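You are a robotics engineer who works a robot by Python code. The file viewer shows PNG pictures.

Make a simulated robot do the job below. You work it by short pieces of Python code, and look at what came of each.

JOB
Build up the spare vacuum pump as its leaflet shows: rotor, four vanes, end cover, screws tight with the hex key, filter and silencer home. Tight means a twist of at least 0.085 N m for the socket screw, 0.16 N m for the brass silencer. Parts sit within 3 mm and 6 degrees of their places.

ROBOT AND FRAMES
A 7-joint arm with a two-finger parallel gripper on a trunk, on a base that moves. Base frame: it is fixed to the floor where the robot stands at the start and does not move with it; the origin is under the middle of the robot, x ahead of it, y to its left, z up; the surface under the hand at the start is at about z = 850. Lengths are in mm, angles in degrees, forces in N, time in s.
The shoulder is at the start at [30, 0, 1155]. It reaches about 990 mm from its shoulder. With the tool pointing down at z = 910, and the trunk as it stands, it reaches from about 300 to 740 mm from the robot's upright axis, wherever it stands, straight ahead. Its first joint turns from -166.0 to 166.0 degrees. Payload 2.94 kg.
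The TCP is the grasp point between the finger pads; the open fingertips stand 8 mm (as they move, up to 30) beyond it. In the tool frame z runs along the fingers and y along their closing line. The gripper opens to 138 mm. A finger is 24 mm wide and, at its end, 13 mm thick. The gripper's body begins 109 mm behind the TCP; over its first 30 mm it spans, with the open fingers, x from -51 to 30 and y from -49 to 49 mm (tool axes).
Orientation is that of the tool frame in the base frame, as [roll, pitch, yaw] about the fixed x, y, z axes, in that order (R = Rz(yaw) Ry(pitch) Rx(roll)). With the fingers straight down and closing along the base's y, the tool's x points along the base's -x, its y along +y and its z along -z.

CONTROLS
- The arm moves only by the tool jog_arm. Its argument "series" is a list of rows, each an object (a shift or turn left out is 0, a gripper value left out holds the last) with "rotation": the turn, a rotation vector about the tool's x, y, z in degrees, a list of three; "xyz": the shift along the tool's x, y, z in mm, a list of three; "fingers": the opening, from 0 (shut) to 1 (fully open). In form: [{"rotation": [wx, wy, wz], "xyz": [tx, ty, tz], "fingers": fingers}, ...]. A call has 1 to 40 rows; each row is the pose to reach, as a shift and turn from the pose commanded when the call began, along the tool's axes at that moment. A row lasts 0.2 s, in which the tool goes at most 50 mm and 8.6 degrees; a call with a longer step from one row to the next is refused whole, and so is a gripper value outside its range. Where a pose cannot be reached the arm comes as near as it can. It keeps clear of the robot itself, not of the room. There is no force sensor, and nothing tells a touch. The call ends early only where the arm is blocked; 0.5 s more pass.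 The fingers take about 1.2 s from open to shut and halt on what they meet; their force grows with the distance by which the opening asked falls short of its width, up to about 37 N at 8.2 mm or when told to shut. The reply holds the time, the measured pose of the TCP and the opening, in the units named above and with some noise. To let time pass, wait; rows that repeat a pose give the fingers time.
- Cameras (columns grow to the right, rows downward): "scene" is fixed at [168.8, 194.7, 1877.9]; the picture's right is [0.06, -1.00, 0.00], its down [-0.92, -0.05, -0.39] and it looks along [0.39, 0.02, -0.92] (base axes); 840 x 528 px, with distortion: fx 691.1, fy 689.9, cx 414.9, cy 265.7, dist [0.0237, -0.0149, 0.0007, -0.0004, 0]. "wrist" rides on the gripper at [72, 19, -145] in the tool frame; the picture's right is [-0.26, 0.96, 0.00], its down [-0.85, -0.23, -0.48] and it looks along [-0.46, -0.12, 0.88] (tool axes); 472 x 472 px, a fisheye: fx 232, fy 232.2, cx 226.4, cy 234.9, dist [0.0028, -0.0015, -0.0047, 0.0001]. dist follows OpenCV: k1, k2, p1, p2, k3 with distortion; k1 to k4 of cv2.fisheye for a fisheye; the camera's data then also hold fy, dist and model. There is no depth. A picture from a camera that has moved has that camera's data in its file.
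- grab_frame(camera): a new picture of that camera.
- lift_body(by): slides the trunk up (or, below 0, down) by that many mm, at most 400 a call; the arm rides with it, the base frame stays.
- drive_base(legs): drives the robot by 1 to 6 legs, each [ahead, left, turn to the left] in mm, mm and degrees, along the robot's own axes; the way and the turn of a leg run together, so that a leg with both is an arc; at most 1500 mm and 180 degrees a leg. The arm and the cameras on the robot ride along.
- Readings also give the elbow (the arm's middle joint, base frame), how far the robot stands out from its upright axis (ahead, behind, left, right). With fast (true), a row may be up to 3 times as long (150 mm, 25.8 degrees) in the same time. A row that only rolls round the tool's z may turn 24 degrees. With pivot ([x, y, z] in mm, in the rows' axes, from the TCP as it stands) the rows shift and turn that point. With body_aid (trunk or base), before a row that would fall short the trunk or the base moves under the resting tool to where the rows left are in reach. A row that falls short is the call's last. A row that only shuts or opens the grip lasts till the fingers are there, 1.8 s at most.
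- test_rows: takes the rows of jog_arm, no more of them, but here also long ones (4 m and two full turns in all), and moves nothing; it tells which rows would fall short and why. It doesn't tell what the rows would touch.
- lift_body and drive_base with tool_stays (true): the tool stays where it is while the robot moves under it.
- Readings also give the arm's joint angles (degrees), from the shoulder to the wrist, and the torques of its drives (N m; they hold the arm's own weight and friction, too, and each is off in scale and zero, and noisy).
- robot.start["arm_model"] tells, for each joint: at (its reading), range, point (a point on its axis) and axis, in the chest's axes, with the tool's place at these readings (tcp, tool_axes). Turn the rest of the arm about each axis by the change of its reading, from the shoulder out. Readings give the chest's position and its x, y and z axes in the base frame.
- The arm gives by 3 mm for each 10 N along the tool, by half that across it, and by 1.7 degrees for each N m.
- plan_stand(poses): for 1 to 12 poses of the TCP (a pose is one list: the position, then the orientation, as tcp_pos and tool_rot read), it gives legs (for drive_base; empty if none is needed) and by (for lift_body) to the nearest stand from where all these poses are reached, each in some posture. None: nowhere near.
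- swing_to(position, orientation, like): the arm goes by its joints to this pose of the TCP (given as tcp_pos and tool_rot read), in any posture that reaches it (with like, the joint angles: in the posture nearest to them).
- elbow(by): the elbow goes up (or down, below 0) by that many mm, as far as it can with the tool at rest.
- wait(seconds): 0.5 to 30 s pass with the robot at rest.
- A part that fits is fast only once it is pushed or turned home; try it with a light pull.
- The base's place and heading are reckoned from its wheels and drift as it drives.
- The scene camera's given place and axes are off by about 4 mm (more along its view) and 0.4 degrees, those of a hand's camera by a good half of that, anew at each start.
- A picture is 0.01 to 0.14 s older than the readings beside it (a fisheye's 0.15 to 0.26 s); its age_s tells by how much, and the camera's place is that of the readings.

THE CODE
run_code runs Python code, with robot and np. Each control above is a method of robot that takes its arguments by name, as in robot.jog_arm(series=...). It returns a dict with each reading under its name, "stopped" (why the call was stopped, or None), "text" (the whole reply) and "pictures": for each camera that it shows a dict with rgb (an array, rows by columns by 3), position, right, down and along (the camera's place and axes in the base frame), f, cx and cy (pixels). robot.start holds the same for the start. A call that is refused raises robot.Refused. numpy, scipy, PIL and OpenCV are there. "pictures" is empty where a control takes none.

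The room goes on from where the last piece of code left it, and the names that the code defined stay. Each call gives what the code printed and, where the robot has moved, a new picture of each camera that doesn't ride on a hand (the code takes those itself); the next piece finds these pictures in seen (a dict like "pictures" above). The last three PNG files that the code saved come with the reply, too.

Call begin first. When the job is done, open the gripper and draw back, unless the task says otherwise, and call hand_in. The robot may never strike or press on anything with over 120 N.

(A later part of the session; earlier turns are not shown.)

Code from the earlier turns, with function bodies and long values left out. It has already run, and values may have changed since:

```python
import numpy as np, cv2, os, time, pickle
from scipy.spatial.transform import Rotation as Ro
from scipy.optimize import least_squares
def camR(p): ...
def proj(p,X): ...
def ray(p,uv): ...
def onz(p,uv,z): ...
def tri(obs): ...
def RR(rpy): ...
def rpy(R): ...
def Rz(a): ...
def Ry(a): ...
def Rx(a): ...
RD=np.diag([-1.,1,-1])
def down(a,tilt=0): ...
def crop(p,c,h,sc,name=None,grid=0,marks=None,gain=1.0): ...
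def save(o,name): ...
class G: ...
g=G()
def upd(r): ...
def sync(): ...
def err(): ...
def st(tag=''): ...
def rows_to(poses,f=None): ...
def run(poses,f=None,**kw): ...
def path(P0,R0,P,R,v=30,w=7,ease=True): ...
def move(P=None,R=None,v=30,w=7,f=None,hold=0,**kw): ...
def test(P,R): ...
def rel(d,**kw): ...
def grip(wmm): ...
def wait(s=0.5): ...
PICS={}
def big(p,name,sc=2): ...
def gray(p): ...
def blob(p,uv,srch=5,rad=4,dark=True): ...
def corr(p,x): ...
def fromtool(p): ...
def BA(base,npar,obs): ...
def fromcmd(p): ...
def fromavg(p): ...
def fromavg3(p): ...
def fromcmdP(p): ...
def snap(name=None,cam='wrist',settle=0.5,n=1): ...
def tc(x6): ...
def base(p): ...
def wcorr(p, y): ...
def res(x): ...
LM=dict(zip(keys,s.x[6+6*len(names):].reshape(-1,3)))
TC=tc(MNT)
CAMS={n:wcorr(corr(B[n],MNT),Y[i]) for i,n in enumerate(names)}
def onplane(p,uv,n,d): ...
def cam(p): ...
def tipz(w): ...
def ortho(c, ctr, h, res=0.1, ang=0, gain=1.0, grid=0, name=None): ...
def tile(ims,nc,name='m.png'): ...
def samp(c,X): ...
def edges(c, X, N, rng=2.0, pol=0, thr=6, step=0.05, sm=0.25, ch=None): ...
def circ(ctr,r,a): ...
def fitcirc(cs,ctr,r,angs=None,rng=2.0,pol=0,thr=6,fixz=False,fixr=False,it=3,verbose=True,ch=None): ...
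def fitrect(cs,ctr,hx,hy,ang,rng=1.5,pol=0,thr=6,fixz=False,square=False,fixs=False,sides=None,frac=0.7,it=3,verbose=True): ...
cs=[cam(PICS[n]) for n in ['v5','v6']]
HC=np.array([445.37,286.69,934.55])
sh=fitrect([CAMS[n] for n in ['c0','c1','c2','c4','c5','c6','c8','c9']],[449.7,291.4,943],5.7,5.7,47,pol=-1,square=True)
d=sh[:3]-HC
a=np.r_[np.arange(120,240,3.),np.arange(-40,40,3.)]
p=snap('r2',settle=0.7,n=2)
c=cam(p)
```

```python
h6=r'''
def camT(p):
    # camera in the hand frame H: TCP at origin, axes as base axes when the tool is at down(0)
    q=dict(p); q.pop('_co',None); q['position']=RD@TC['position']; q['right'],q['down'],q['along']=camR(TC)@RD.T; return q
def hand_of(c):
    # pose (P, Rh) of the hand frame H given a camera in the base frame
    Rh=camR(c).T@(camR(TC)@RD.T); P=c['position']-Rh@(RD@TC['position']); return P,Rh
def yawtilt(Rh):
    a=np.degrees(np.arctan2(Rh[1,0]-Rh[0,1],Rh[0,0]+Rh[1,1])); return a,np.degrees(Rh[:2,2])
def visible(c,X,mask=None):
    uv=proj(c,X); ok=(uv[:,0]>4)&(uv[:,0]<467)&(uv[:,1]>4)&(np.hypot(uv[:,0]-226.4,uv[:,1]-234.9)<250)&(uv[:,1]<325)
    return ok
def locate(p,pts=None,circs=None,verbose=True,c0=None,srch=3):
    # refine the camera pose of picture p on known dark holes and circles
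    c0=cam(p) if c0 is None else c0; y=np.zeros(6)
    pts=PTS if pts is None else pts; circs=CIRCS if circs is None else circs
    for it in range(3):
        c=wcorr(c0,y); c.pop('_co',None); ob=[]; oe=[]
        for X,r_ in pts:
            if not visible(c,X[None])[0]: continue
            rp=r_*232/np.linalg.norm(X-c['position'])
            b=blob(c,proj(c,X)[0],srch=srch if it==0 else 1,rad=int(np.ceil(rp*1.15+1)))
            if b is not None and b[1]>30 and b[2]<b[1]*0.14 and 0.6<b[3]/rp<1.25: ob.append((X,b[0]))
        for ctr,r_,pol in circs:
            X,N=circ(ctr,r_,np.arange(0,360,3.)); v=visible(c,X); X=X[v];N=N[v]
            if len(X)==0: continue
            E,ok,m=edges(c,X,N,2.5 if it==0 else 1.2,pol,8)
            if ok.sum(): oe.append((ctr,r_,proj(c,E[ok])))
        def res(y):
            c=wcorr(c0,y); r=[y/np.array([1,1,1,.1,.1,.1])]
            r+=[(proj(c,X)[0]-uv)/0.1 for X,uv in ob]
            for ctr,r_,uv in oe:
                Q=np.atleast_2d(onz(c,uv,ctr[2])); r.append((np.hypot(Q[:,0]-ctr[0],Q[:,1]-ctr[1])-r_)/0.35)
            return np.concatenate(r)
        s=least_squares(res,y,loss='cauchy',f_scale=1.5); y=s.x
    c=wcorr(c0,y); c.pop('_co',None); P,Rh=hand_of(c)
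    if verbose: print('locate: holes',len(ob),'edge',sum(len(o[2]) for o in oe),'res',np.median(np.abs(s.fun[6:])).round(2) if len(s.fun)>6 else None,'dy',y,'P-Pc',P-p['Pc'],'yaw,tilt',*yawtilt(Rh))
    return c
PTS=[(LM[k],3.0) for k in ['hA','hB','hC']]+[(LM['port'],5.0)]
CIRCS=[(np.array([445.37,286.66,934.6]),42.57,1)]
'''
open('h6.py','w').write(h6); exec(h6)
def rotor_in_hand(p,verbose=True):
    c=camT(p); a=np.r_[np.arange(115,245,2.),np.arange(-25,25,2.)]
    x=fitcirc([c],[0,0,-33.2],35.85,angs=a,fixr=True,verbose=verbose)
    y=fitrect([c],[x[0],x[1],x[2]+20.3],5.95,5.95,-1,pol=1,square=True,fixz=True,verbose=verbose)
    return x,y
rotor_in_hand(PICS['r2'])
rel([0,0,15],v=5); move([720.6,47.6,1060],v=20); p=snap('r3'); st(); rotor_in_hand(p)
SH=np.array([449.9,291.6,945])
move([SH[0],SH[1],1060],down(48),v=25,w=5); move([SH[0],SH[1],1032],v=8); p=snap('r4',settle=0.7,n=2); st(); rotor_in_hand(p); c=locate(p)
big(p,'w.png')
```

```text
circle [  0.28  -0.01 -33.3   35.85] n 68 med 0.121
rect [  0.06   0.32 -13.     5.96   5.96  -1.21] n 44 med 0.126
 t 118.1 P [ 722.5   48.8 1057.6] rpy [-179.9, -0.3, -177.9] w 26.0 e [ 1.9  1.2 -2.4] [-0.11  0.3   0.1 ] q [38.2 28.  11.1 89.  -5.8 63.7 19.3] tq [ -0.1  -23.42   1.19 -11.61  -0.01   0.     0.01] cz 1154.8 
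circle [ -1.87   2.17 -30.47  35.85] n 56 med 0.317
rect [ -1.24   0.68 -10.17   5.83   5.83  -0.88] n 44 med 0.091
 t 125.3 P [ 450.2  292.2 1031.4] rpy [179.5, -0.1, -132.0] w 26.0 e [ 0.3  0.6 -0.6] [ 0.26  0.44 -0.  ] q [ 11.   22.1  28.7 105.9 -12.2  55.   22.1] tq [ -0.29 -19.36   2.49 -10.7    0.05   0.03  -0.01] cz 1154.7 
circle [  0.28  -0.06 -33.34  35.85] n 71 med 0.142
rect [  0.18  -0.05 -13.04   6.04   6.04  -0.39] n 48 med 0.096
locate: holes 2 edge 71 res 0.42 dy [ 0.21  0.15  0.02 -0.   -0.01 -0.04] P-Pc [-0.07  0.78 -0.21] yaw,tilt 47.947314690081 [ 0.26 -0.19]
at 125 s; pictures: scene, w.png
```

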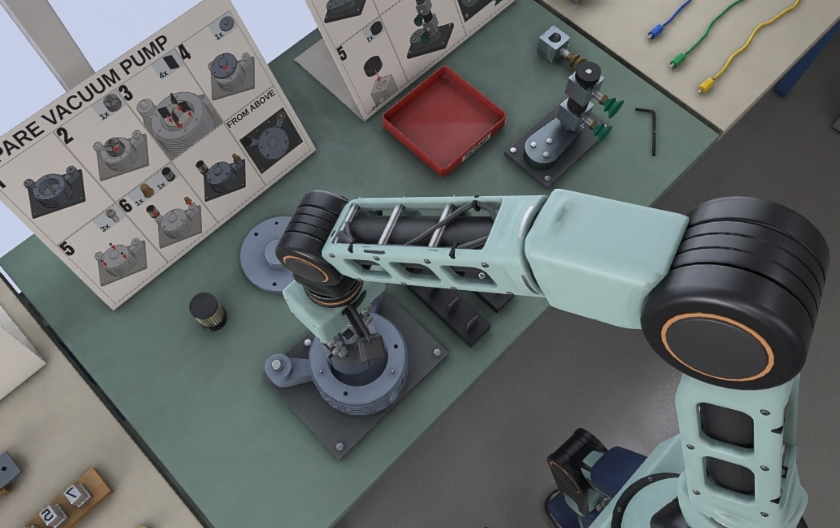

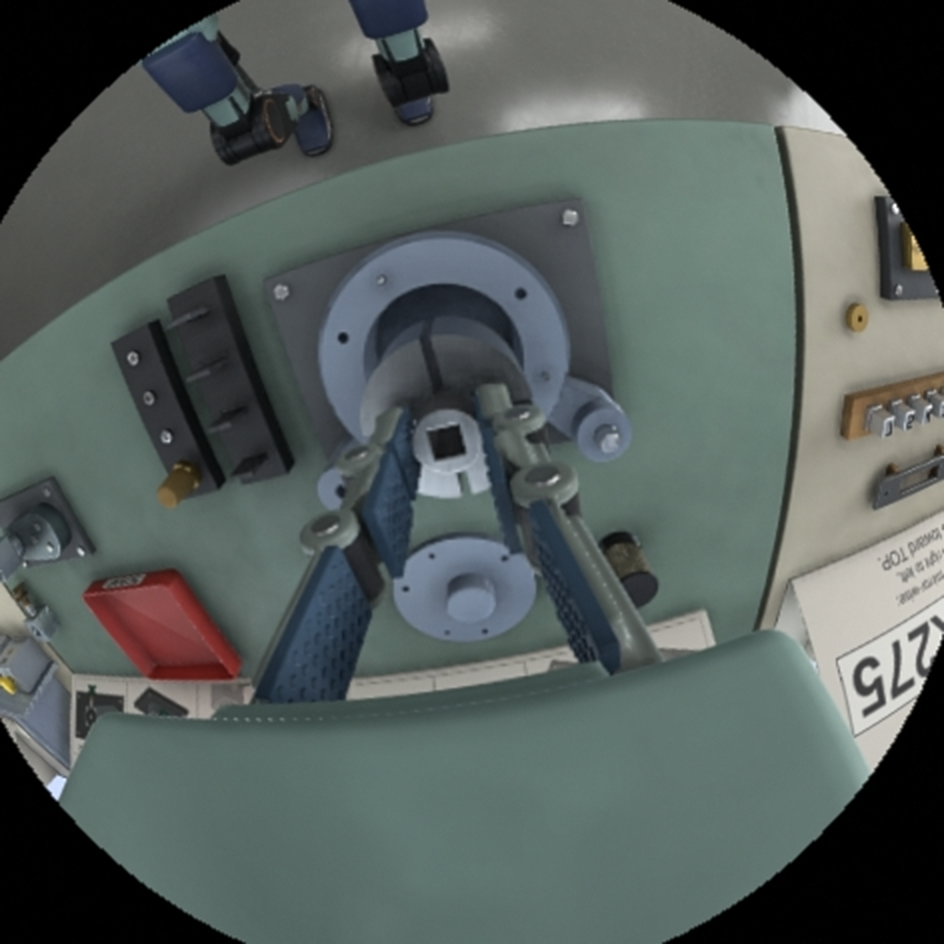

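```python
h7=r'''
AM=robot.start['arm_model']
def jac():
    ch=np.array(g.r['chest position']); CA=np.array(g.r['chest axes']).T
    Rm=np.eye(3); t=np.zeros(3); ax=[];pt=[]
    for i in range(7):
        a=Rm@np.array(AM['axis'][i]); p_=Rm@np.array(AM['point'][i])+t; ax.append(a); pt.append(p_)
        dR=Ro.from_rotvec(a/np.linalg.norm(a)*(g.q[i]-AM['at'][i]),degrees=True).as_matrix(); Rm=dR@Rm; t=dR@(t-p_)+p_
    tcp=Rm@np.array(AM['tcp'])+t
    return np.array([np.r_[CA@np.cross(a,(tcp-p_)/1000),CA@a] for a,p_ in zip(ax,pt)])
TS=np.array([.3,.3,.3,.2,.04,.04,.03])
def force(dtq):
    # force of the surroundings on the hand (base axes), taken as acting at the TCP
    J=jac()[:,:3]; return -np.linalg.lstsq(J/TS[:,None],dtq/TS,rcond=None)[0]
def tqavg(n=3):
    T=[]
    for i in range(n): wait(0.5); T.append(g.tq.copy())
    return np.mean(T,0)
def descend(z,step=2.0,fmax=6.0,t0=None,verbose=True,n=1):
    first=t0 is None
    while g.Pc[2]>z+1e-6:
        P=g.Pc.copy(); P[2]=max(z,P[2]-step); move(P,v=4); tq=tqavg(n)
        if t0 is None: t0=tq
        F=force(tq-t0); g.t0=t0
        if verbose: print('z %.1f'%g.Pc[2],'e',err()[0],'F',F,'dtq',tq-t0)
        if F[2]>fmax: return True
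    return False
def aim(p,c,off,target,yaw,z=None,tiltfix=True):
    # command so that the hand-frame point off comes over target (x,y), upright, at this yaw
    P,Rh=hand_of(c); Rw=Rz(yaw); dR=Rw@Rh.T
    if not tiltfix: dR=Rz(yaw-yawtilt(Rh)[0]); Rw=dR@Rh
    want=np.r_[target[:2],0]-Rw@np.array(off,float); d=want-P; d[2]=0 if z is None else z-p['Pc'][2]
    return p['Pc']+d,dR@p['Rc']
'''
open('h7.py','w').write(h7); exec(h7)
P,R=aim(p,c,[0.28,-0.05,-78],SH,47.6,z=1027); print(P-g.Pc); move(P,R,v=3)
p=snap('r5',settle=0.7,n=2); st(); c=locate(p); P,Rh=hand_of(c); print('rotor bottom',P+Rh@[0.28,-0.05,-78.3])
```

```text
[-0.16 -0.95 -5.  ]
 t 128.0 P [ 450.1  291.8 1025.8] rpy [-179.7, -0.2, -132.0] w 26.0 e [ 0.36  1.15 -1.2 ] [-0.16  0.17  0.35] q [ 10.4  22.5  28.2 106.2 -13.1  54.6  22.9] tq [ -0.17 -19.41   2.46 -10.56  -0.03   0.01  -0.02] cz 1155.3 
locate: holes 2 edge 69 res 0.37 dy [ 0.6   0.15 -0.22 -0.02  0.01  0.05] P-Pc [ 0.63  0.35 -0.64] yaw,tilt 47.92555450540928 [-0.16  0.29]
rotor bottom [450.81 290.78 948.06]
at 128 s; pictures: scene
```

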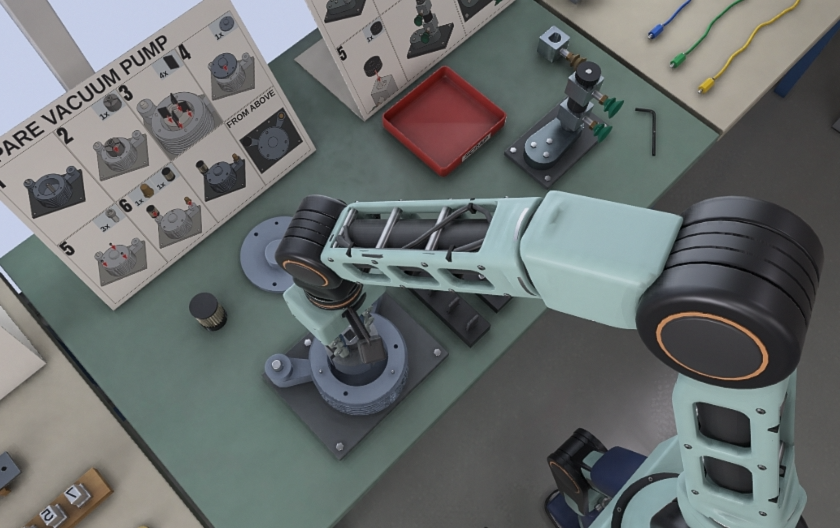

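```python
off=np.array([0.28,-0.05,-78.3])
for i in range(2):
    P,Rh=hand_of(c); b=P+Rh@off; d=np.r_[(SH-b)[:2],-1.0]; rel(d,v=3)
    p=snap('r5',settle=0.7,n=2); st(); c=locate(p); P,Rh=hand_of(c); print('moved',d,'rotor bottom',P+Rh@off)
```

```text
t 129.8 P [ 450.4  292.2 1025.1] rpy [-179.7, -0.2, -132.0] w 26.0 e [ 1.56  0.73 -0.9 ] [-0.16  0.17  0.35] q [ 10.2  22.7  28.2 106.3 -13.2  54.4  23.1] tq [ -0.38 -19.62   2.48 -10.63  -0.01   0.02   0.  ] cz 1155.3 
locate: holes 2 edge 70 res 0.29 dy [ 0.1  -0.01 -0.    0.   -0.01  0.01] P-Pc [ 0.53  0.21 -0.45] yaw,tilt 47.87427729652919 [-0.16  0.28]
moved [-0.91  0.82 -1.  ] rotor bottom [449.81 291.47 947.26]
 t 131.6 P [ 449.1  292.3 1025.6] rpy [-179.8, -0.2, -132.0] w 26.0 e [0.17 0.7  0.6 ] [-0.1   0.25  0.35] q [ 10.1  22.7  28.2 106.4 -13.2  54.3  23.2] tq [ -0.4  -19.29   2.43 -10.39  -0.03   0.08   0.  ] cz 1155.3 
locate: holes 2 edge 71 res 0.28 dy [ 0.17 -0.22  0.17 -0.01 -0.01  0.03] P-Pc [-0.02  0.17 -0.07] yaw,tilt 47.899133075012834 [-0.18  0.27]
moved [ 0.09  0.13 -1.  ] rotor bottom [449.38 291.57 946.63]
at 132 s; pictures: scene
```

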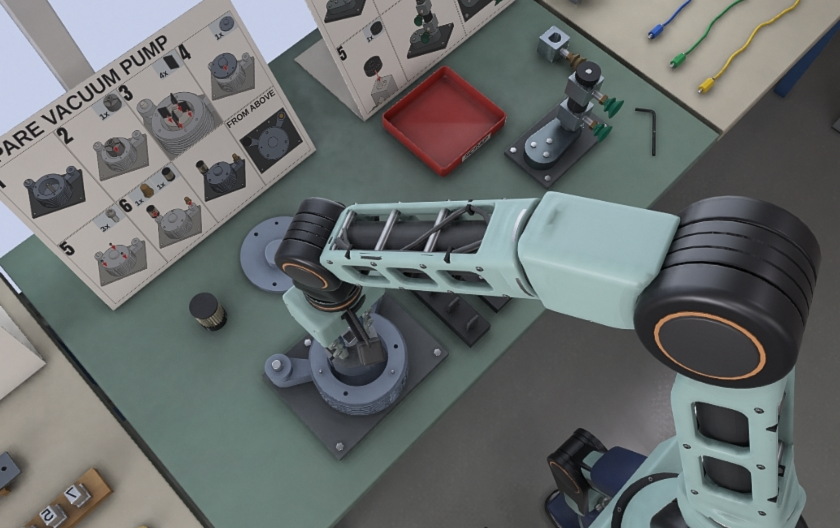

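```python
rel([0.3,0,0]); t0=tqavg(4)
hit=descend(1005,step=2,fmax=7,t0=t0)
p=snap('r6',settle=0.5); st(); rotor_in_hand(p); c=locate(p); P,Rh=hand_of(c); print('rotor bottom',P+Rh@off); big(p,'w.png')
```

```text
z 1023.0 e [ 0.67 -0.6   0.1 ] F [-0.04  0.02 -0.24] dtq [-0.02 -0.19 -0.23 -0.05 -0.    0.    0.01]
z 1021.0 e [ 1.97  0.6  -0.7 ] F [-0.31 -0.14 -0.64] dtq [-0.09 -0.29 -0.01 -0.34 -0.06 -0.06 -0.02]
z 1019.0 e [-0.43 -0.7  -0.9 ] F [0.41 0.24 0.42] dtq [-0.11  0.02  0.03  0.45  0.07  0.09  0.  ]
z 1017.0 e [ 0.07  0.1  -1.2 ] F [ 0.63 -0.71  0.42] dtq [-0.56  0.13  0.54  0.06  0.17 -0.13  0.01]
z 1015.0 e [0.67 0.2  0.2 ] F [ 0.15 -1.49  0.52] dtq [-0.28 -0.29  0.72 -0.09  0.12 -0.39 -0.02]
z 1013.0 e [ 0.37  0.1  -0.5 ] F [ 0.21 -0.47  0.48] dtq [ 0.01 -0.19  0.43  0.28  0.07 -0.12 -0.03]
z 1011.0 e [-0.73  0.1  -0.3 ] F [-0.74 -1.39  0.42] dtq [ 0.1  -0.25  0.31 -0.43 -0.07 -0.43 -0.04]
z 1009.0 e [ 0.27  0.9  -1.  ] F [-0.91 -1.38  0.45] dtq [-0.07 -0.29  0.36 -0.43 -0.12 -0.44 -0.01]
z 1007.0 e [ 0.57  0.   -0.8 ] F [ 0.15 -0.77  0.26] dtq [-0.1  -0.83  0.44  0.41  0.07 -0.22 -0.06]
z 1005.0 e [ 1.47  0.1  -0.1 ] F [-0.83 -1.34  0.35] dtq [-0.05 -0.49  0.28 -0.33 -0.1  -0.43 -0.01]
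 t 144.4 P [ 450.7  291.7 1004.9] rpy [-179.7, -0.3, -132.0] w 26.0 e [ 1.47  0.1  -0.1 ] [-0.24  0.24  0.35] q [ 11.   25.   29.4 107.2 -15.5  52.1  25. ] tq [ -0.27 -19.86   2.72 -11.08  -0.1   -0.41  -0.01] cz 1155.3 
circle [  0.25  -0.14 -33.56  35.85] n 85 med 0.141
rect [  0.42  -0.05 -13.26   6.07   6.07  -0.73] n 48 med 0.084
locate: holes 2 edge 85 res 0.41 dy [-0.02  0.25  0.65  0.01 -0.01 -0.01] P-Pc [0.25 0.34 0.64] yaw,tilt 47.85084313614564 [-0.11  0.32]
rotor bottom [449.86 291.67 927.34]
at 144 s; pictures: scene, w.png
```

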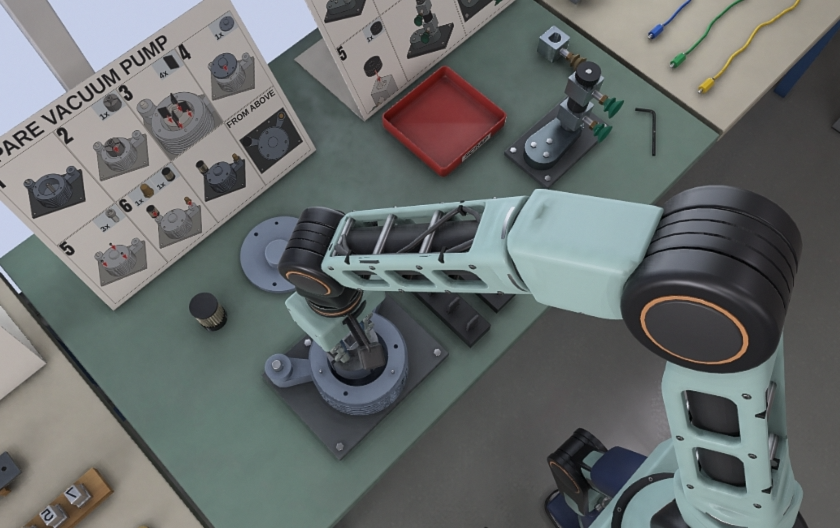

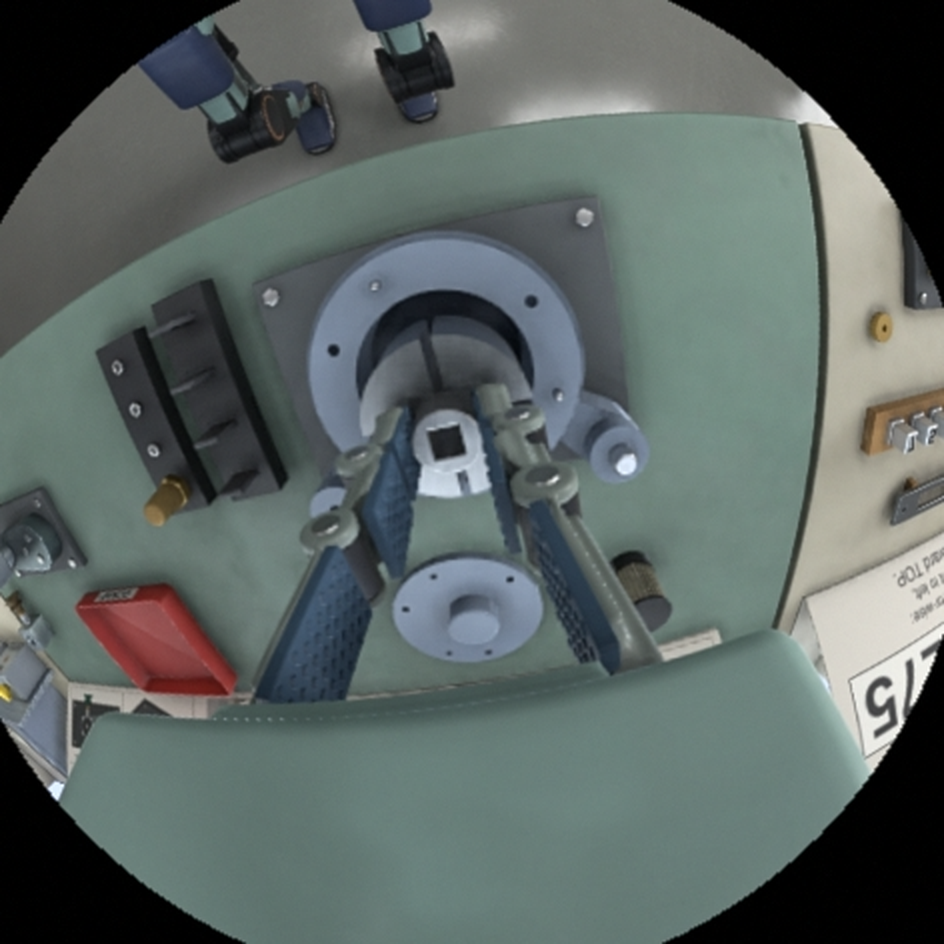

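```python
hit=descend(972,step=4,fmax=8,t0=t0)
if not hit: hit=descend(962,step=1,fmax=14,t0=t0)
p=snap('r7',settle=0.5); st(); rotor_in_hand(p); c=locate(p); P,Rh=hand_of(c); print('rotor bottom',P+Rh@off); big(p,'w.png')
```

```text
z 1001.0 e [-0.53  0.8  -1.1 ] F [-0.76 -1.71  0.27] dtq [-0.05 -0.56  0.38 -0.48 -0.06 -0.52 -0.04]
z 997.0 e [ 0.47 -0.3   0.5 ] F [ 0.38 -0.45  0.7 ] dtq [-0.07  0.03  0.49  0.33  0.1  -0.1  -0.04]
z 993.0 e [-0.03  1.    0.  ] F [ 0.5  -0.62  0.23] dtq [-0.11 -0.9   0.52  0.64  0.13 -0.16 -0.02]
z 989.0 e [-0.03  1.2  -0.8 ] F [-0.12 -1.49 -0.69] dtq [-0.49 -1.13  0.64 -0.33  0.04 -0.42 -0.02]
z 985.0 e [ 1.17  0.3  -0.3 ] F [-0.75 -1.89  0.94] dtq [-0.18 -0.68  0.63 -0.1  -0.07 -0.58 -0.03]
z 981.0 e [-0.33  0.5  -0.9 ] F [-1.29 -2.01  0.55] dtq [-0.09 -1.19  0.51 -0.23 -0.18 -0.66 -0.01]
z 977.0 e [ 0.77 -0.1   0.  ] F [-1.33 -2.09  0.39] dtq [-0.01 -1.22  0.54 -0.35 -0.18 -0.68 -0.02]
z 973.0 e [ 1.17  0.1  -1.  ] F [-0.97 -1.87 -0.1 ] dtq [-0.16 -1.5   0.69 -0.2  -0.13 -0.6   0.  ]
z 972.0 e [-0.73  1.2  -0.1 ] F [-1.26 -1.71  1.46] dtq [-0.05 -1.04  0.28  0.31 -0.19 -0.59 -0.03]
z 971.0 e [0.77 0.5  0.2 ] F [-1.24 -1.73  0.92] dtq [ 0.23 -1.19  0.22  0.09 -0.17 -0.59 -0.03]
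z 970.0 e [ 0.07 -0.2   1.3 ] F [-1.15 -1.56  1.18] dtq [-0.11 -1.09  0.27  0.29 -0.18 -0.54 -0.03]
z 969.0 e [-0.93  0.2   0.3 ] F [-1.15 -1.7   0.94] dtq [ 0.07 -1.    0.31  0.02 -0.16 -0.57  0.  ]
z 968.0 e [0.47 0.3  0.3 ] F [-0.16  0.4   0.54] dtq [ 0.08 -0.86  0.29  1.11 -0.09  0.05  0.  ]
z 967.0 e [ 0.57  0.1  -0.2 ] F [ 0.61 -0.32  1.54] dtq [-0.38 -0.59  0.8   1.45  0.09 -0.09 -0.03]
z 966.0 e [0.67 0.1  0.7 ] F [-0.11 -1.22  5.64] dtq [-0.23  1.18  0.34  1.79  0.01 -0.37 -0.06]
z 965.0 e [ 0.77 -0.1   1.6 ] F [-0.03 -1.36  9.08] dtq [ 0.14  2.72  0.12  2.61  0.05 -0.4  -0.07]
z 964.0 e [ 0.77 -0.1   2.6 ] F [-0.11 -1.62 13.49] dtq [ 0.42  3.86 -0.21  4.13  0.05 -0.51 -0.07]
z 963.0 e [ 0.77 -0.1   3.6 ] F [-0.11  0.69 13.39] dtq [-0.51  5.3  -1.03  4.17 -0.1   0.16  0.1 ]
z 962.0 e [ 0.77 -0.1   4.6 ] F [-0.8  -0.97 18.21] dtq [-0.48  5.63 -1.2   5.61 -0.16 -0.38  0.14]
 t 163.6 P [450.  291.5 966.6] rpy [-180.0, -0.1, -132.0] w 26.0 e [ 0.77 -0.1   4.6 ] [0.11 0.33 0.35] q [  9.5  28.5  27.5 109.2 -17.8  46.5  26.7] tq [ -0.46 -12.9    1.48  -5.65  -0.06   0.06   0.02] cz 1154.6 
circle [  0.22  -0.1  -33.85  35.85] n 85 med 0.099
rect [  0.47  -0.06 -13.55   6.12   6.12  -1.13] n 47 med 0.078
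locate: holes 3 edge 90 res 0.3 dy [ 0.27 -0.    2.69 -0.53  0.01  0.02] P-Pc [0.21 0.1  5.16] yaw,tilt 47.89119352273368 [-0.06  0.65]
rotor bottom [449.73 290.99 888.86]
at 164 s; pictures: scene, w.png
```

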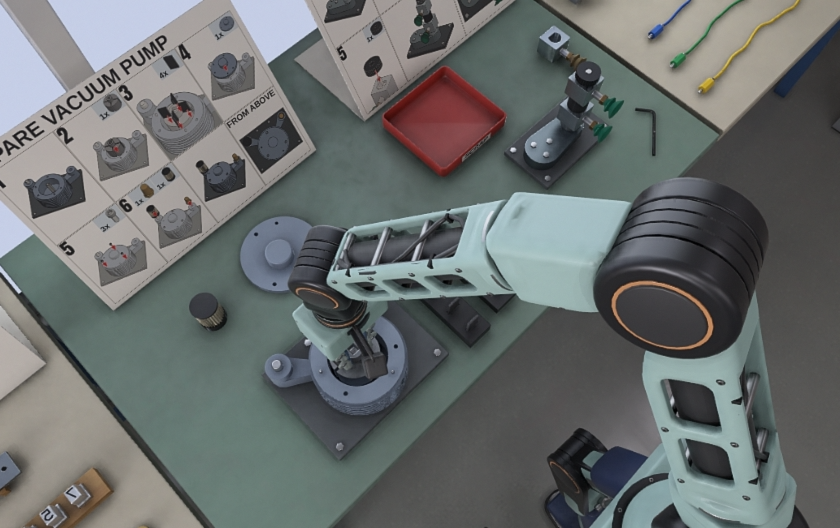

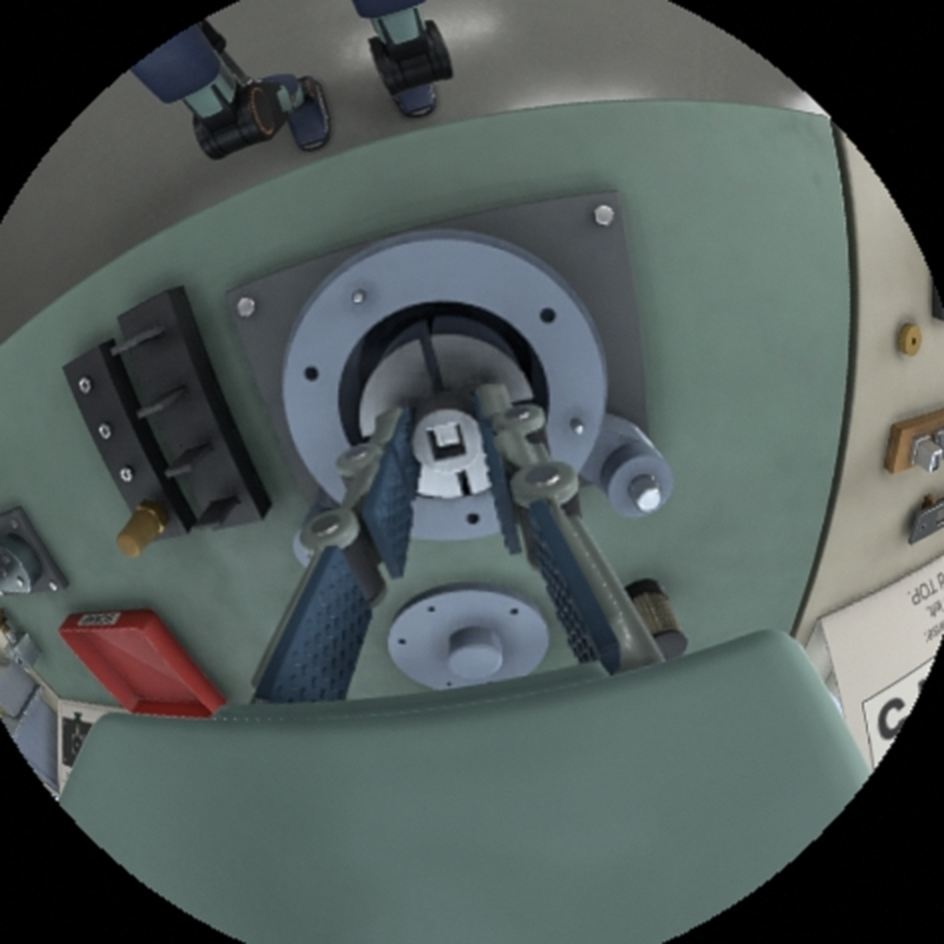

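```python
move([g.Pc[0],g.Pc[1],964.5]); grip(50); move([g.Pc[0],g.Pc[1],1000],v=10); grip(100)
p=snap('r8',settle=0.7,n=3); c8=locate(p)
move([445,287,1000],down(138),w=8); p=snap('r9',settle=0.7,n=3); c9=locate(p)
move([445,287,1000],down(-42),w=8); p=snap('r10',settle=0.7,n=3); c10=locate(p)
tile([ortho(c,[449.9,291.6,933.5],50,res=0.16,ang=46.65,grid=5,gain=1.3) for c in (c8,c9,c10)],3)
```

```text
locate: holes 4 edge 115 res 0.42 dy [-0.35  0.33  0.22 -0.02  0.03 -0.06] P-Pc [-0.12  0.72 -0.21] yaw,tilt 47.466713245329714 [-0.1   0.12]
locate: holes 4 edge 120 res 0.43 dy [-0.01 -0.13 -0.14  0.02  0.01 -0.04] P-Pc [ 0.17  0.21 -0.27] yaw,tilt 137.8741169934426 [ 0.06 -0.13]
locate: holes 3 edge 120 res 0.29 dy [-0.27 -0.46  0.45 -0.   -0.06  0.05] P-Pc [0.35 0.13 0.02] yaw,tilt -41.80787481773804 [ 0.01 -0.16]
at 182 s; pictures: scene, m.png
```

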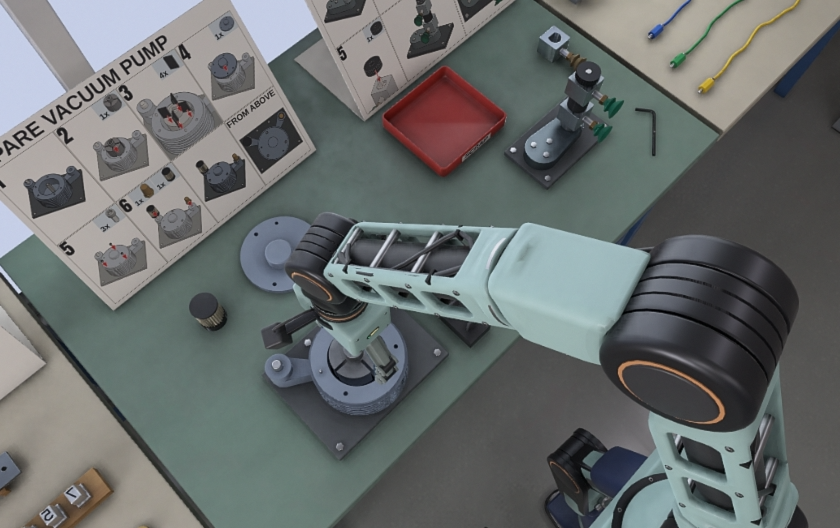

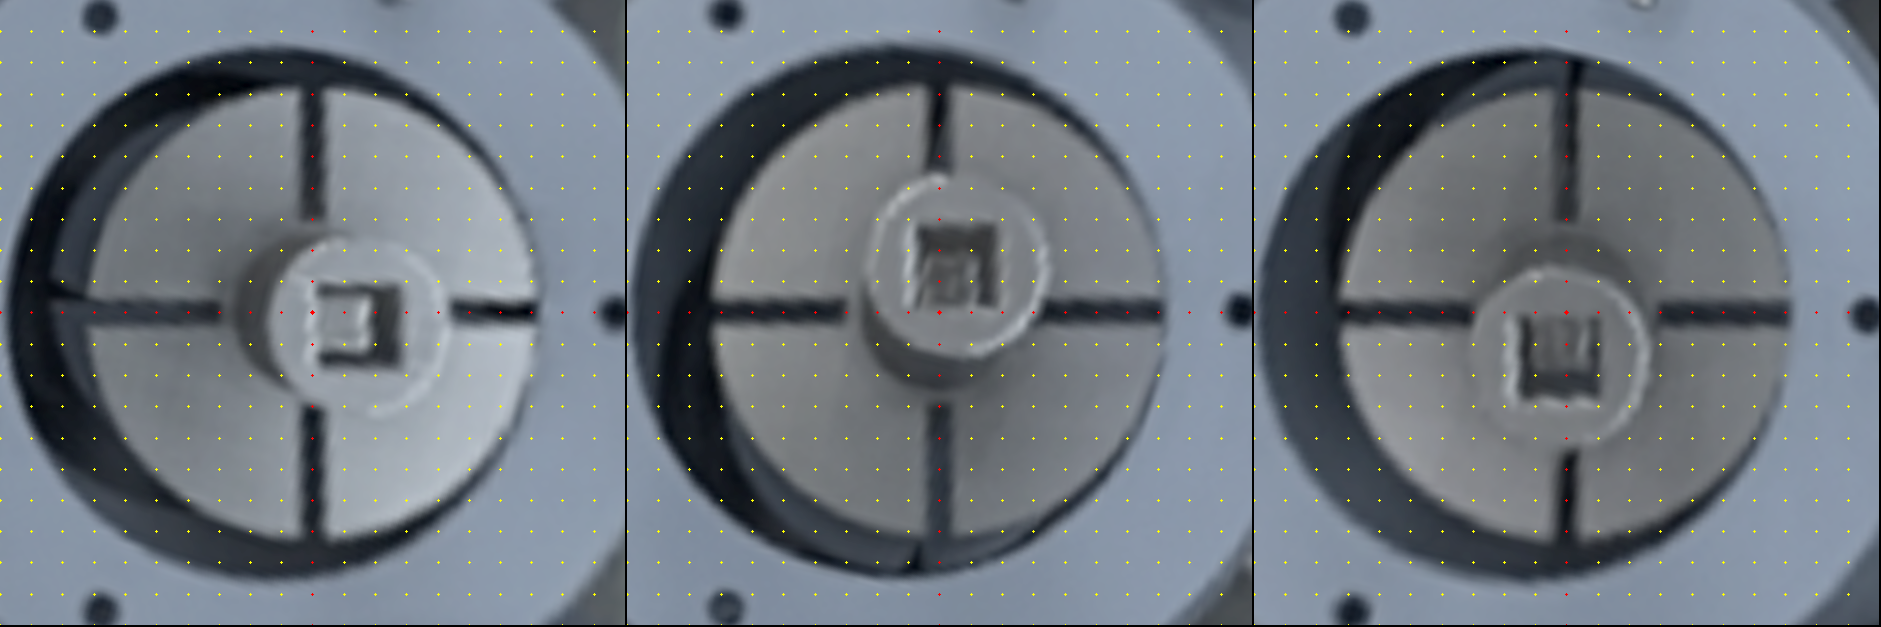

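```python
RC=fitcirc([c8,c9,c10],[449.9,291.6,933.5],35.85,angs=np.arange(100,350,3.),pol=-1)
SL=[]
for k in range(4):
    a=46.65+90*k; ctr=RC[:3]+Rz(a)@[28,0,0]
    x=fitrect([c8,c9,c10],ctr,7.5,2.1,a,pol=1,fixz=True,sides=[[1,3]]*3,verbose=False,frac=0.85)
    print(k,'side offset',(Rz(a).T@(x[:3]-RC[:3]))[1].round(2),'half',x[4].round(2),'ang',(x[5]-90*k).round(2))
CV={n:locate(PICS[n]) for n in ['v0','v1','v2','v3']}
def uvm(x,y,i,j,x0=66,y0=50): return ((x-886*i)/2.6+x0-0.5,(y-782*j)/2.6+y0-0.5)
print(tri([(CV['v0'],uvm(388,223,0,0)),(CV['v1'],uvm(1316,218,1,0)),(CV['v2'],uvm(249,1157,0,1)),(CV['v3'],uvm(1458,1178,1,1))]))
print(tri([(CV['v0'],uvm(457,500,0,0)),(CV['v1'],uvm(1384,537,1,0)),(CV['v2'],uvm(577,1077,0,1)),(CV['v3'],uvm(1152,1243,1,1))]))
print('rack',tri([(CV['v0'],uvm(330,187,0,0)),(CV['v1'],uvm(1243,178,1,0)),(CV['v2'],uvm(239,1195,0,1)),(CV['v3'],uvm(1483,1101,1,1))]))
print('screw',tri([(CV['v0'],uvm(239,287,0,0)),(CV['v1'],uvm(1135,293,1,0)),(CV['v2'],uvm(338,1282,0,1)),(CV['v3'],uvm(1389,995,1,1))]))
print('sil',tri([(CV['v0'],uvm(303,535,0,0)),(CV['v1'],uvm(1211,577,1,0)),(CV['v2'],uvm(600,1268,0,1)),(CV['v3'],uvm(1088,1082,1,1))]))
```

```text
circle [449.72 291.43 934.36  35.93] n 243 med 0.103
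0 side offset 0.33 half 2.04 ang 46.87
1 side offset -5.8 half 2.04 ang 46.99
2 side offset 0.24 half 2.14 ang 47.15
3 side offset -3.29 half -1.07 ang 132.38
locate: holes 3 edge 109 res 0.29 dy [-0.75  1.04  0.25  0.03 -0.1  -0.01] P-Pc [-1.09  1.44  0.13] yaw,tilt 47.84762191908918 [-0.19 -0.01]
locate: holes 3 edge 109 res 0.28 dy [-0.56  1.04  0.37  0.03 -0.16 -0.05] P-Pc [-0.1   1.2  -0.19] yaw,tilt 47.8343742473049 [-0.24 -0.02]
locate: holes 2 edge 49 res 0.14 dy [-1.53  1.02  0.36  0.03 -0.01  0.02] P-Pc [-2.03  1.44  0.29] yaw,tilt -41.77726904891656 [ 0.04 -0.12]
locate: holes 2 edge 0 res 0.23 dy [-0.53  1.88 -0.13  0.03 -0.03  0.04] P-Pc [-0.52  2.62 -0.42] yaw,tilt 138.05788109336513 [-0.    0.03]
(array([516.68, 123.5 , 894.6 ]), [[-0.1, -0.4], [-0.6, -0.1], [1.2, -0.2], [0.7, 0.7]])
(array([600.35, 211.49, 893.55]), [[-0.1, -1.2], [0.4, -1.4], [1.6, 1.7], [-0.9, 1.3]])
rack (array([518.54,  95.26, 870.43]), [[-0.0, 0.1], [-0.1, -0.5], [0.7, -0.0], [0.5, 0.3]])
screw (array([574.31,  83.3 , 873.83]), [[0.2, 0.0], [0.3, -0.3], [0.4, 0.3], [0.3, -0.1]])
sil (array([647.62, 161.03, 905.82]), [[-0.0, -0.2], [-0.2, 0.0], [0.2, -0.1], [0.1, 0.2]])
at 182 s; pictures: none, as the robot has not moved
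```

```python
VA=np.array([516.7,123.5,894.3]); VD=np.array([600.3,211.5,894.3]); va=np.degrees(np.arctan2(*(VD-VA)[[1,0]])); print(va,np.linalg.norm(VD-VA)/3)
def stretch(o,lo=20,hi=110): return np.clip((o.astype(float)-lo)*255/(hi-lo),0,255).astype(np.uint8)
tile([stretch(ortho(CV[n],(VA+VD)/2,(80,22),res=0.1,ang=va,grid=10),15,90) for n in CV],1)
```

```text
46.46880071438586 40.45980172412556
at 182 s; pictures: m.png
```

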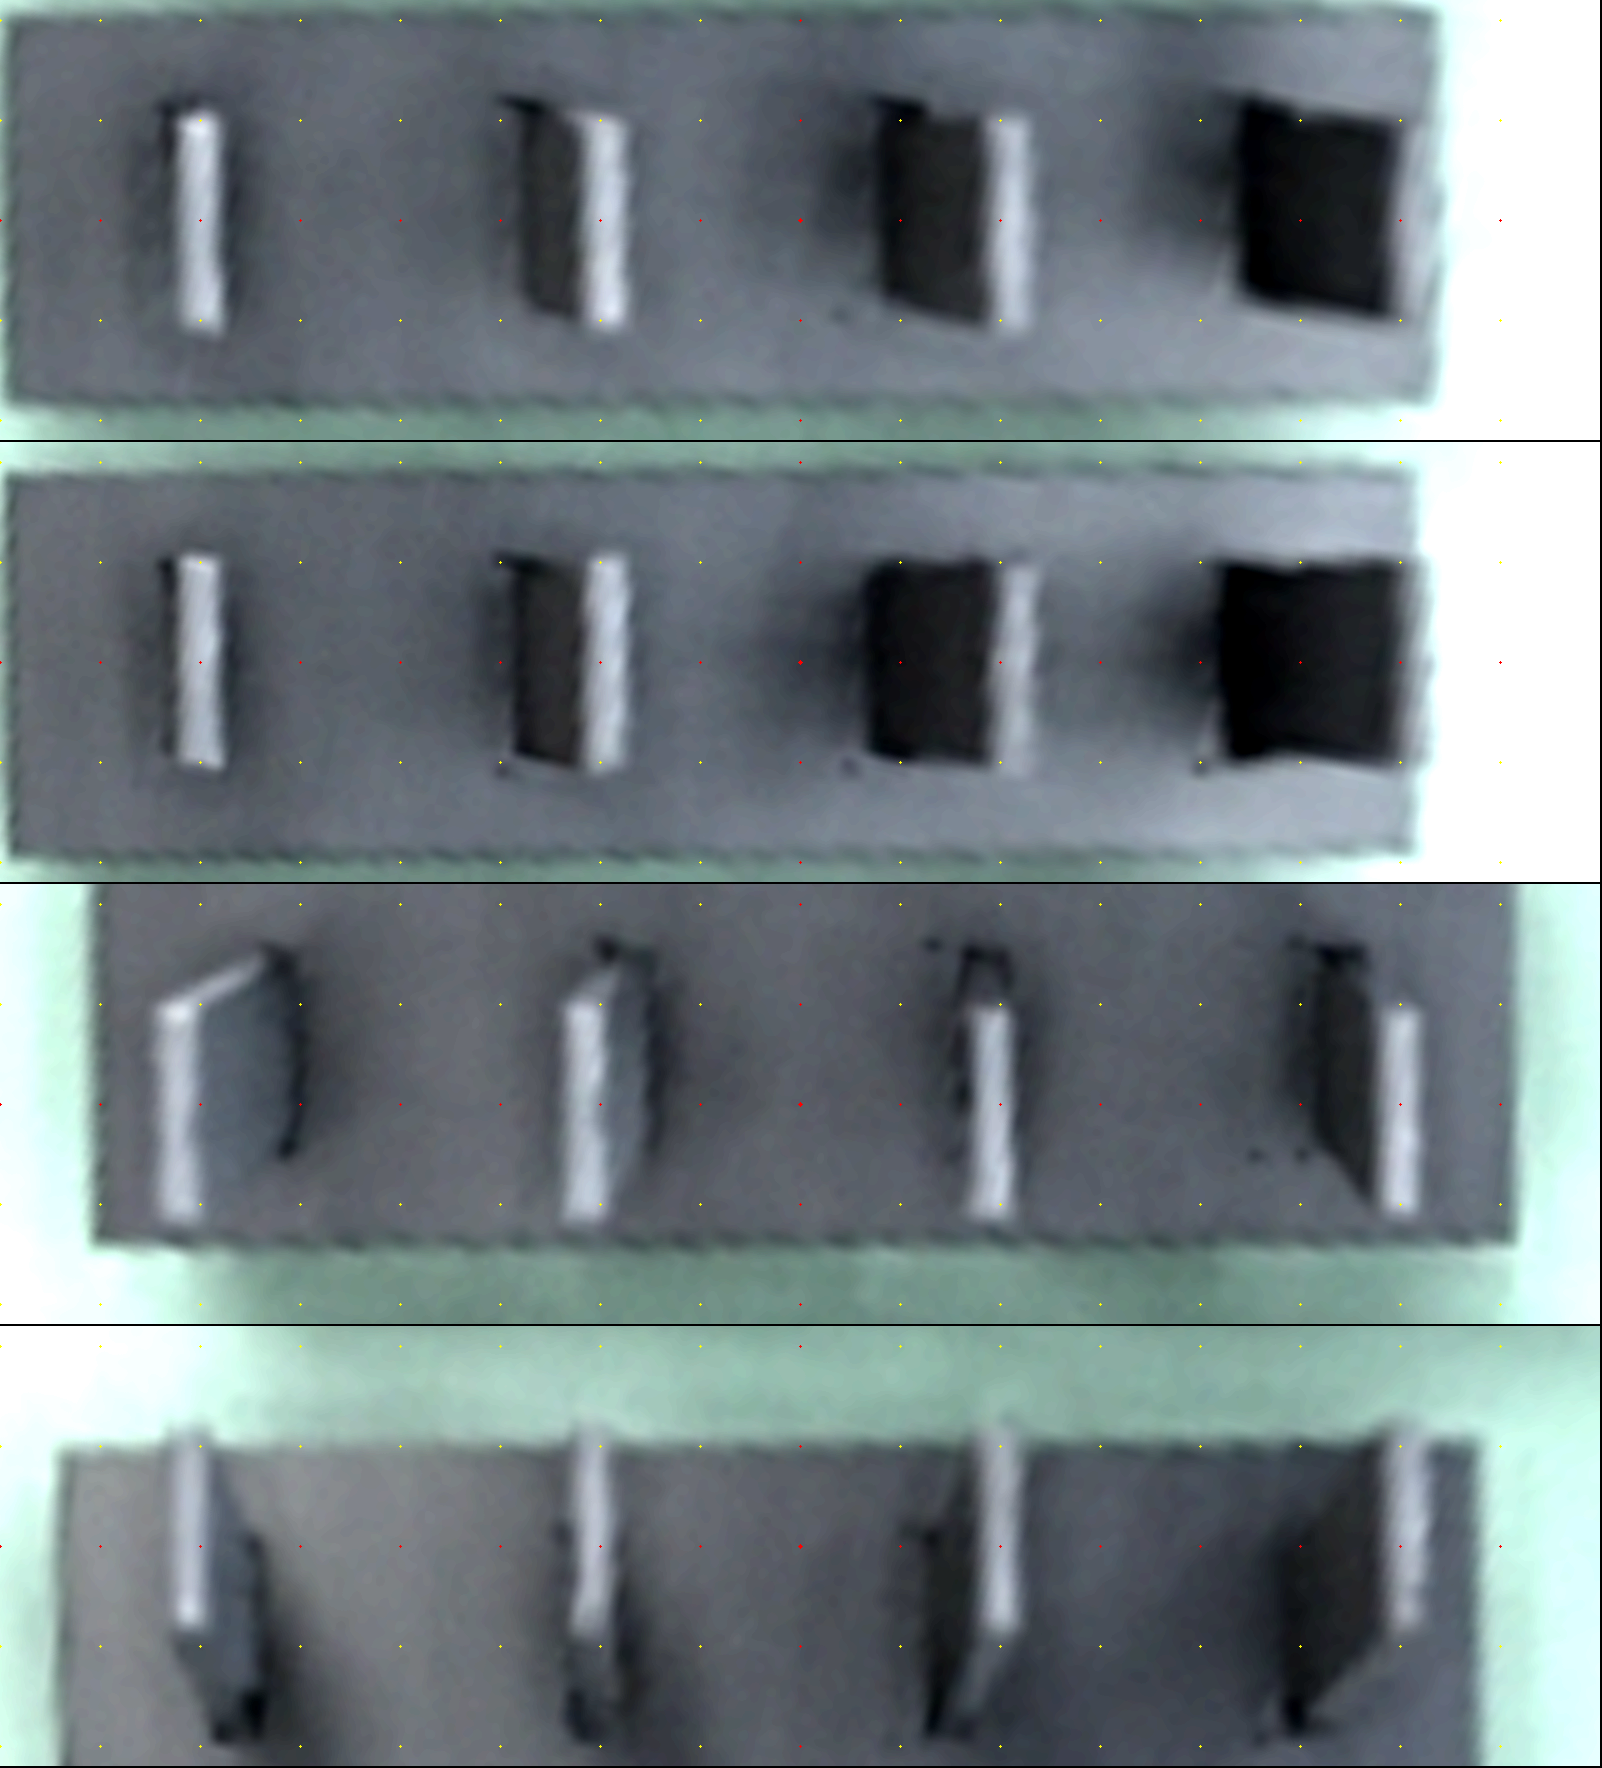

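```python
def base(p):
    a,b=fromtool(p),fromcmd(p); q=dict(p); q.pop('_co',None)
    wc=0.5 if np.linalg.norm(p['P']-p['Pc'])<2.8 else 0.0
    q['position']=(1-wc)*(0.5*a['position']+0.5*(p['position']-np.array([1.2,0.6,0.2])))+wc*b['position']
    q['right'],q['down'],q['along']=Ro.from_matrix(np.array([camR(p),camR(a),camR(b)])).mean([1,1,wc*0.6]).as_matrix()
    return q
VN=[]
for i in range(4):
    ctr=(VA+VD)/2+Rz(va)@[-60.5+40.2*i,0,2.5]
    cs=[CV[n] for n in CV]
    x=fitrect(cs,ctr,1.9,10.3,va,pol=-1,thr=3,rng=2,sides=[[0,1,2,3]]*2+[[0,2,3],[0,2,3]],frac=0.6)
    VN.append(x)
for k in range(4):
    a=46.65+90*k
    out=[]
    for c in (c8,c9,c10):
        t=np.linspace(25,34,10); ys=[]
        for sgn in (1,-1):
            X=RC[:3]+np.c_[t,sgn*2.1+0*t,0*t]@Rz(a).T; N=np.tile(Rz(a)@[0,sgn,0],(len(t),1)); E,ok,_=edges(c,X,N,1.5,1,4); ys.append(np.median(((E-RC[:3])@Rz(a))[:,1]))
        out.append([round(np.mean(ys),2),round(ys[0]-ys[1],2)])
    X=RC[:3]+np.array([[15,0,0.]])@Rz(a).T; N=(Rz(a)@[-1,0,0])[None]
    print(k,np.array(out).tolist(),[round(((edges(c,X,N,2,1,4)[0]-RC[:3])@Rz(a))[0,0],2) for c in (c8,c9,c10)])
```

```text
rect [516.81 123.82 899.31   1.8   10.21  46.77] n 190 med 0.145
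rect [544.17 152.59 898.92   1.81  10.09  46.45] n 190 med 0.148
rect [571.68 181.34 898.86   1.74  10.13  45.98] n 188 med 0.139
rect [599.01 210.19 898.6    1.86   9.4   45.96] n 130 med 0.15
0 [[0.15, 3.95], [-0.01, 4.07], [0.26, 4.22]] [np.float64(16.9), np.float64(15.75), np.float64(14.8)]
1 [[0.15, 4.05], [-0.01, 3.87], [-0.01, 4.23]] [np.float64(14.7), np.float64(16.55), np.float64(14.65)]
2 [[-0.06, 4.43], [0.11, 4.03], [-0.2, 4.15]] [np.float64(14.75), np.float64(14.9), np.float64(14.2)]
3 [[-0.06, 4.02], [0.09, 4.22], [0.15, 3.5]] [np.float64(14.75), np.float64(14.75), np.float64(15.45)]
at 182 s; pictures: none, as the robot has not moved
```

```python
def vane_seen(c,ctr,ang,sides=(0,1,2,3),verbose=True):
    return fitrect([c],ctr,1.8,10.15,ang,pol=-1,thr=3,rng=2,fixz=True,fixs=True,sides=[list(sides)],frac=0.6,verbose=verbose)
a=136.6; V=VN[0]; T=V[:3]-Rz(a)@[3,0,0]
move([445,287,1020]); move([T[0],T[1],1000],down(a),w=8); grip(22); move([T[0],T[1],935],v=15)
p=snap('va',settle=0.7,n=2); st(); c=locate(p); x=vane_seen(c,[V[0],V[1],898.9],V[5])
P,Rh=hand_of(c); print('vane in hand',Rh.T@(x[:3]-P))
tile([crop(p,(222,200),(110,110),4,gain=1.6),stretch(ortho(c,[V[0],V[1],898.9],30,res=0.07,ang=a,grid=5),10,100)],2)
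```

```text
t 192.5 P [520.2 123.  934.4] rpy [180.0, 0.1, -43.1] w 21.4 e [ 1.21  1.24 -0.6 ] [0.07 0.07 0.3 ] q [ 38.8  23.5  32.6 126.5 -21.6  35.4 -80.1] tq [ -0.19 -12.33   1.62  -5.06   0.     0.03   0.  ] cz 1154.9 
locate: holes 1 edge 0 res 0.06 dy [-0.15  0.61  0.98  0.02 -0.    0.01] P-Pc [0.15 1.07 1.07] yaw,tilt 136.7933505225949 [ 0.07 -0.09]
rect [516.91 123.83 898.9    1.8   10.15  43.79] n 45 med 0.48
vane in hand [  2.23   0.8  -37.18]
at 193 s; pictures: scene, m.png
```

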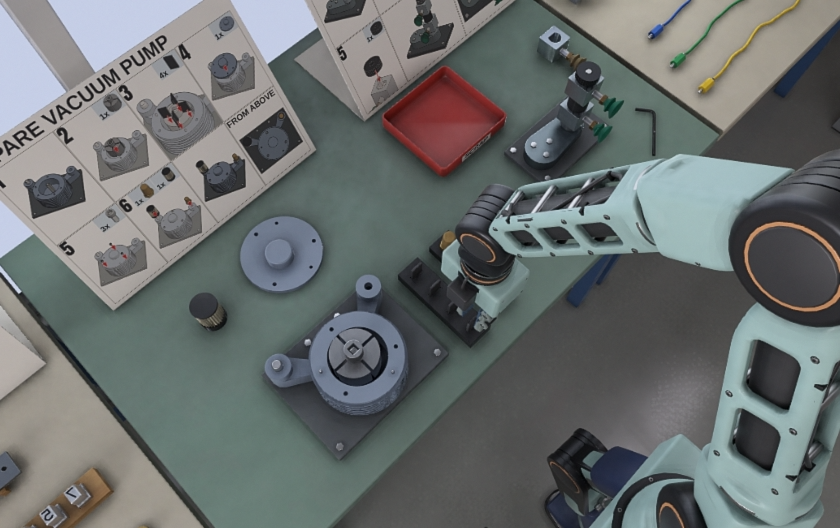

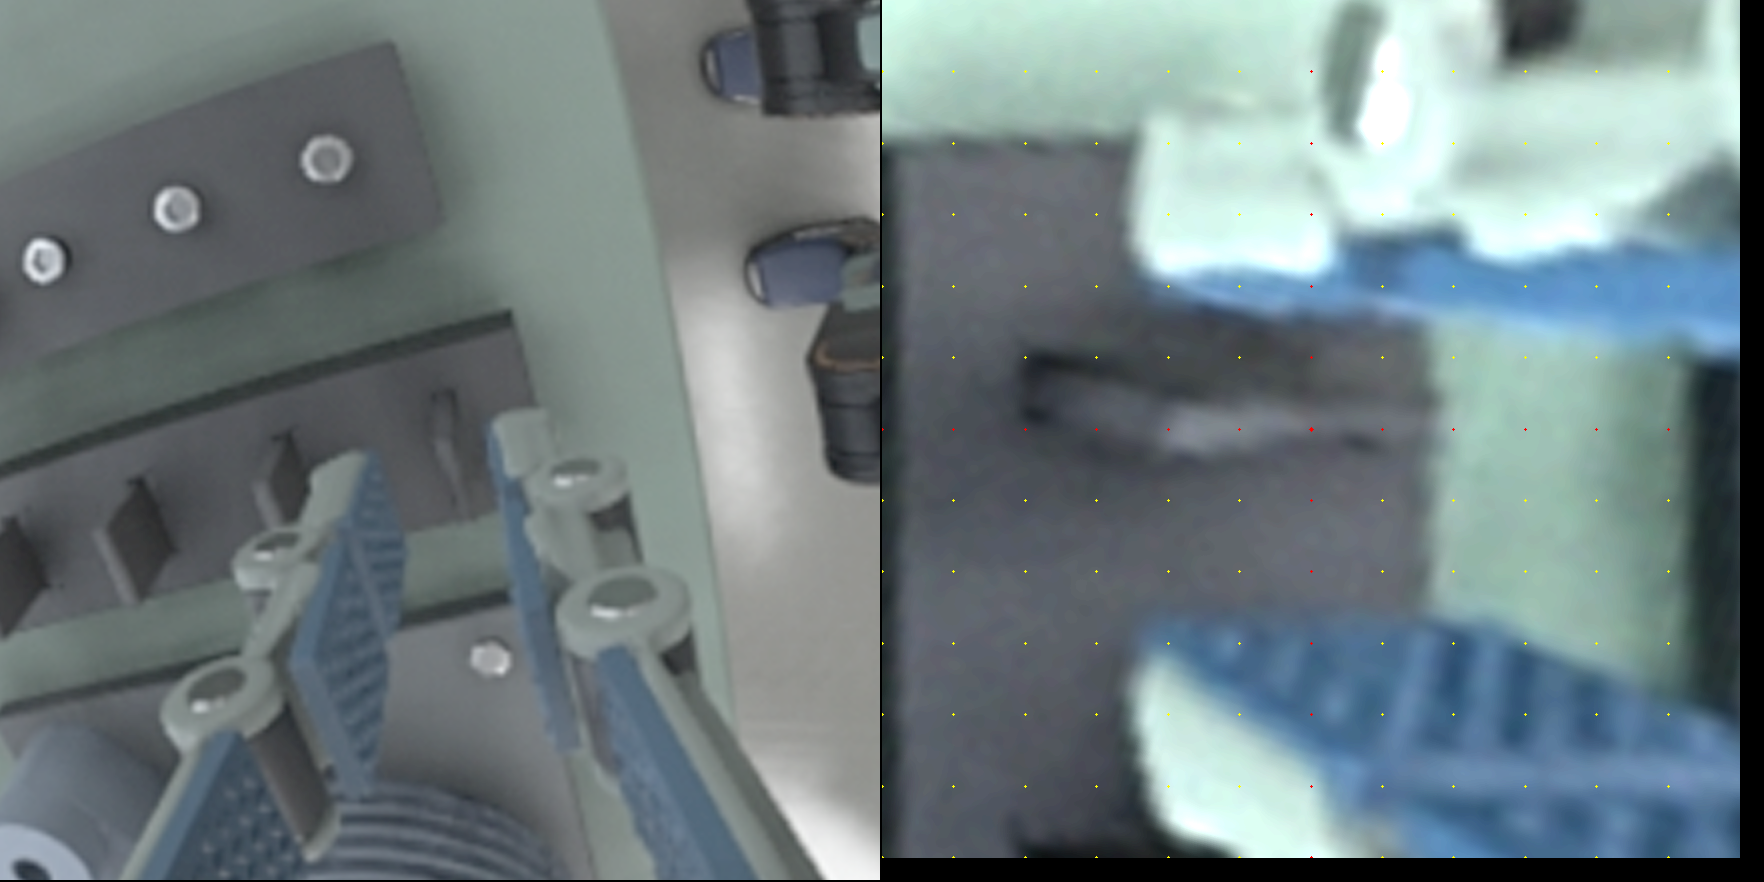

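```python
Pn,Rn=aim(p,c,[3,0,-37],V,a,z=913,tiltfix=False); print(Pn-g.Pc); grip(16); move(Pn,v=6)
p=snap('vb',settle=0.7,n=2); c=locate(p); P,Rh=hand_of(c); print('vane in hand',Rh.T@(np.r_[V[:2],898.9]-P)); t0=tqavg(3)
grip(0); t1=tqavg(3); st(); print('F',force(t1-t0))
p2=snap('vc',settle=0,n=2)
rel([0,0,5],v=3); print('F',force(tqavg(2)-t0)); rel([0,0,25],v=5); print('F',force(tqavg(2)-t0)); rel([0,0,30],v=15)
move([g.Pc[0]-40,g.Pc[1]+10,1020],v=20)
p3=snap('vd',settle=0.7,n=3); st()
tile([crop(q,(222,200),(50,50),6,gain=1.8) for q in (p,p2,p3)],3)
```

```text
[ -0.1   -1.13 -22.  ]
locate: holes 1 edge 0 res 0.06 dy [-0.12  0.55  1.23  0.02 -0.01  0.01] P-Pc [-0.89  0.14  0.82] yaw,tilt 136.80032821804983 [ 0.03 -0.07]
vane in hand [  2.93  -1.4  -14.93]
 t 200.0 P [518.1 119.5 911.5] rpy [180.0, 0.1, -43.1] w 4.1 e [-0.78 -1.13 -1.5 ] [0.07 0.07 0.3 ] q [ 36.6  26.3  30.1 127.3 -24.6  32.  -77.5] tq [ -0.26 -12.83   1.83  -4.93   0.02  -0.01  -0.03] cz 1154.9 
F [-0.05 -0.07  0.06]
F [-0.01 -0.17  0.19]
F [-0.22 -0.09  0.37]
 t 209.3 P [ 480.4  131.1 1018.6] rpy [180.0, 0.1, -43.1] w 4.1 e [ 1.52  0.47 -1.4 ] [0.07 0.07 0.3 ] q [ 43.    8.5  40.3 127.1  -7.5  46.6 -87.5] tq [-0.34 -8.62  0.76 -6.35  0.02  0.   -0.03] cz 1154.9
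at 209 s; pictures: scene, m.png
```

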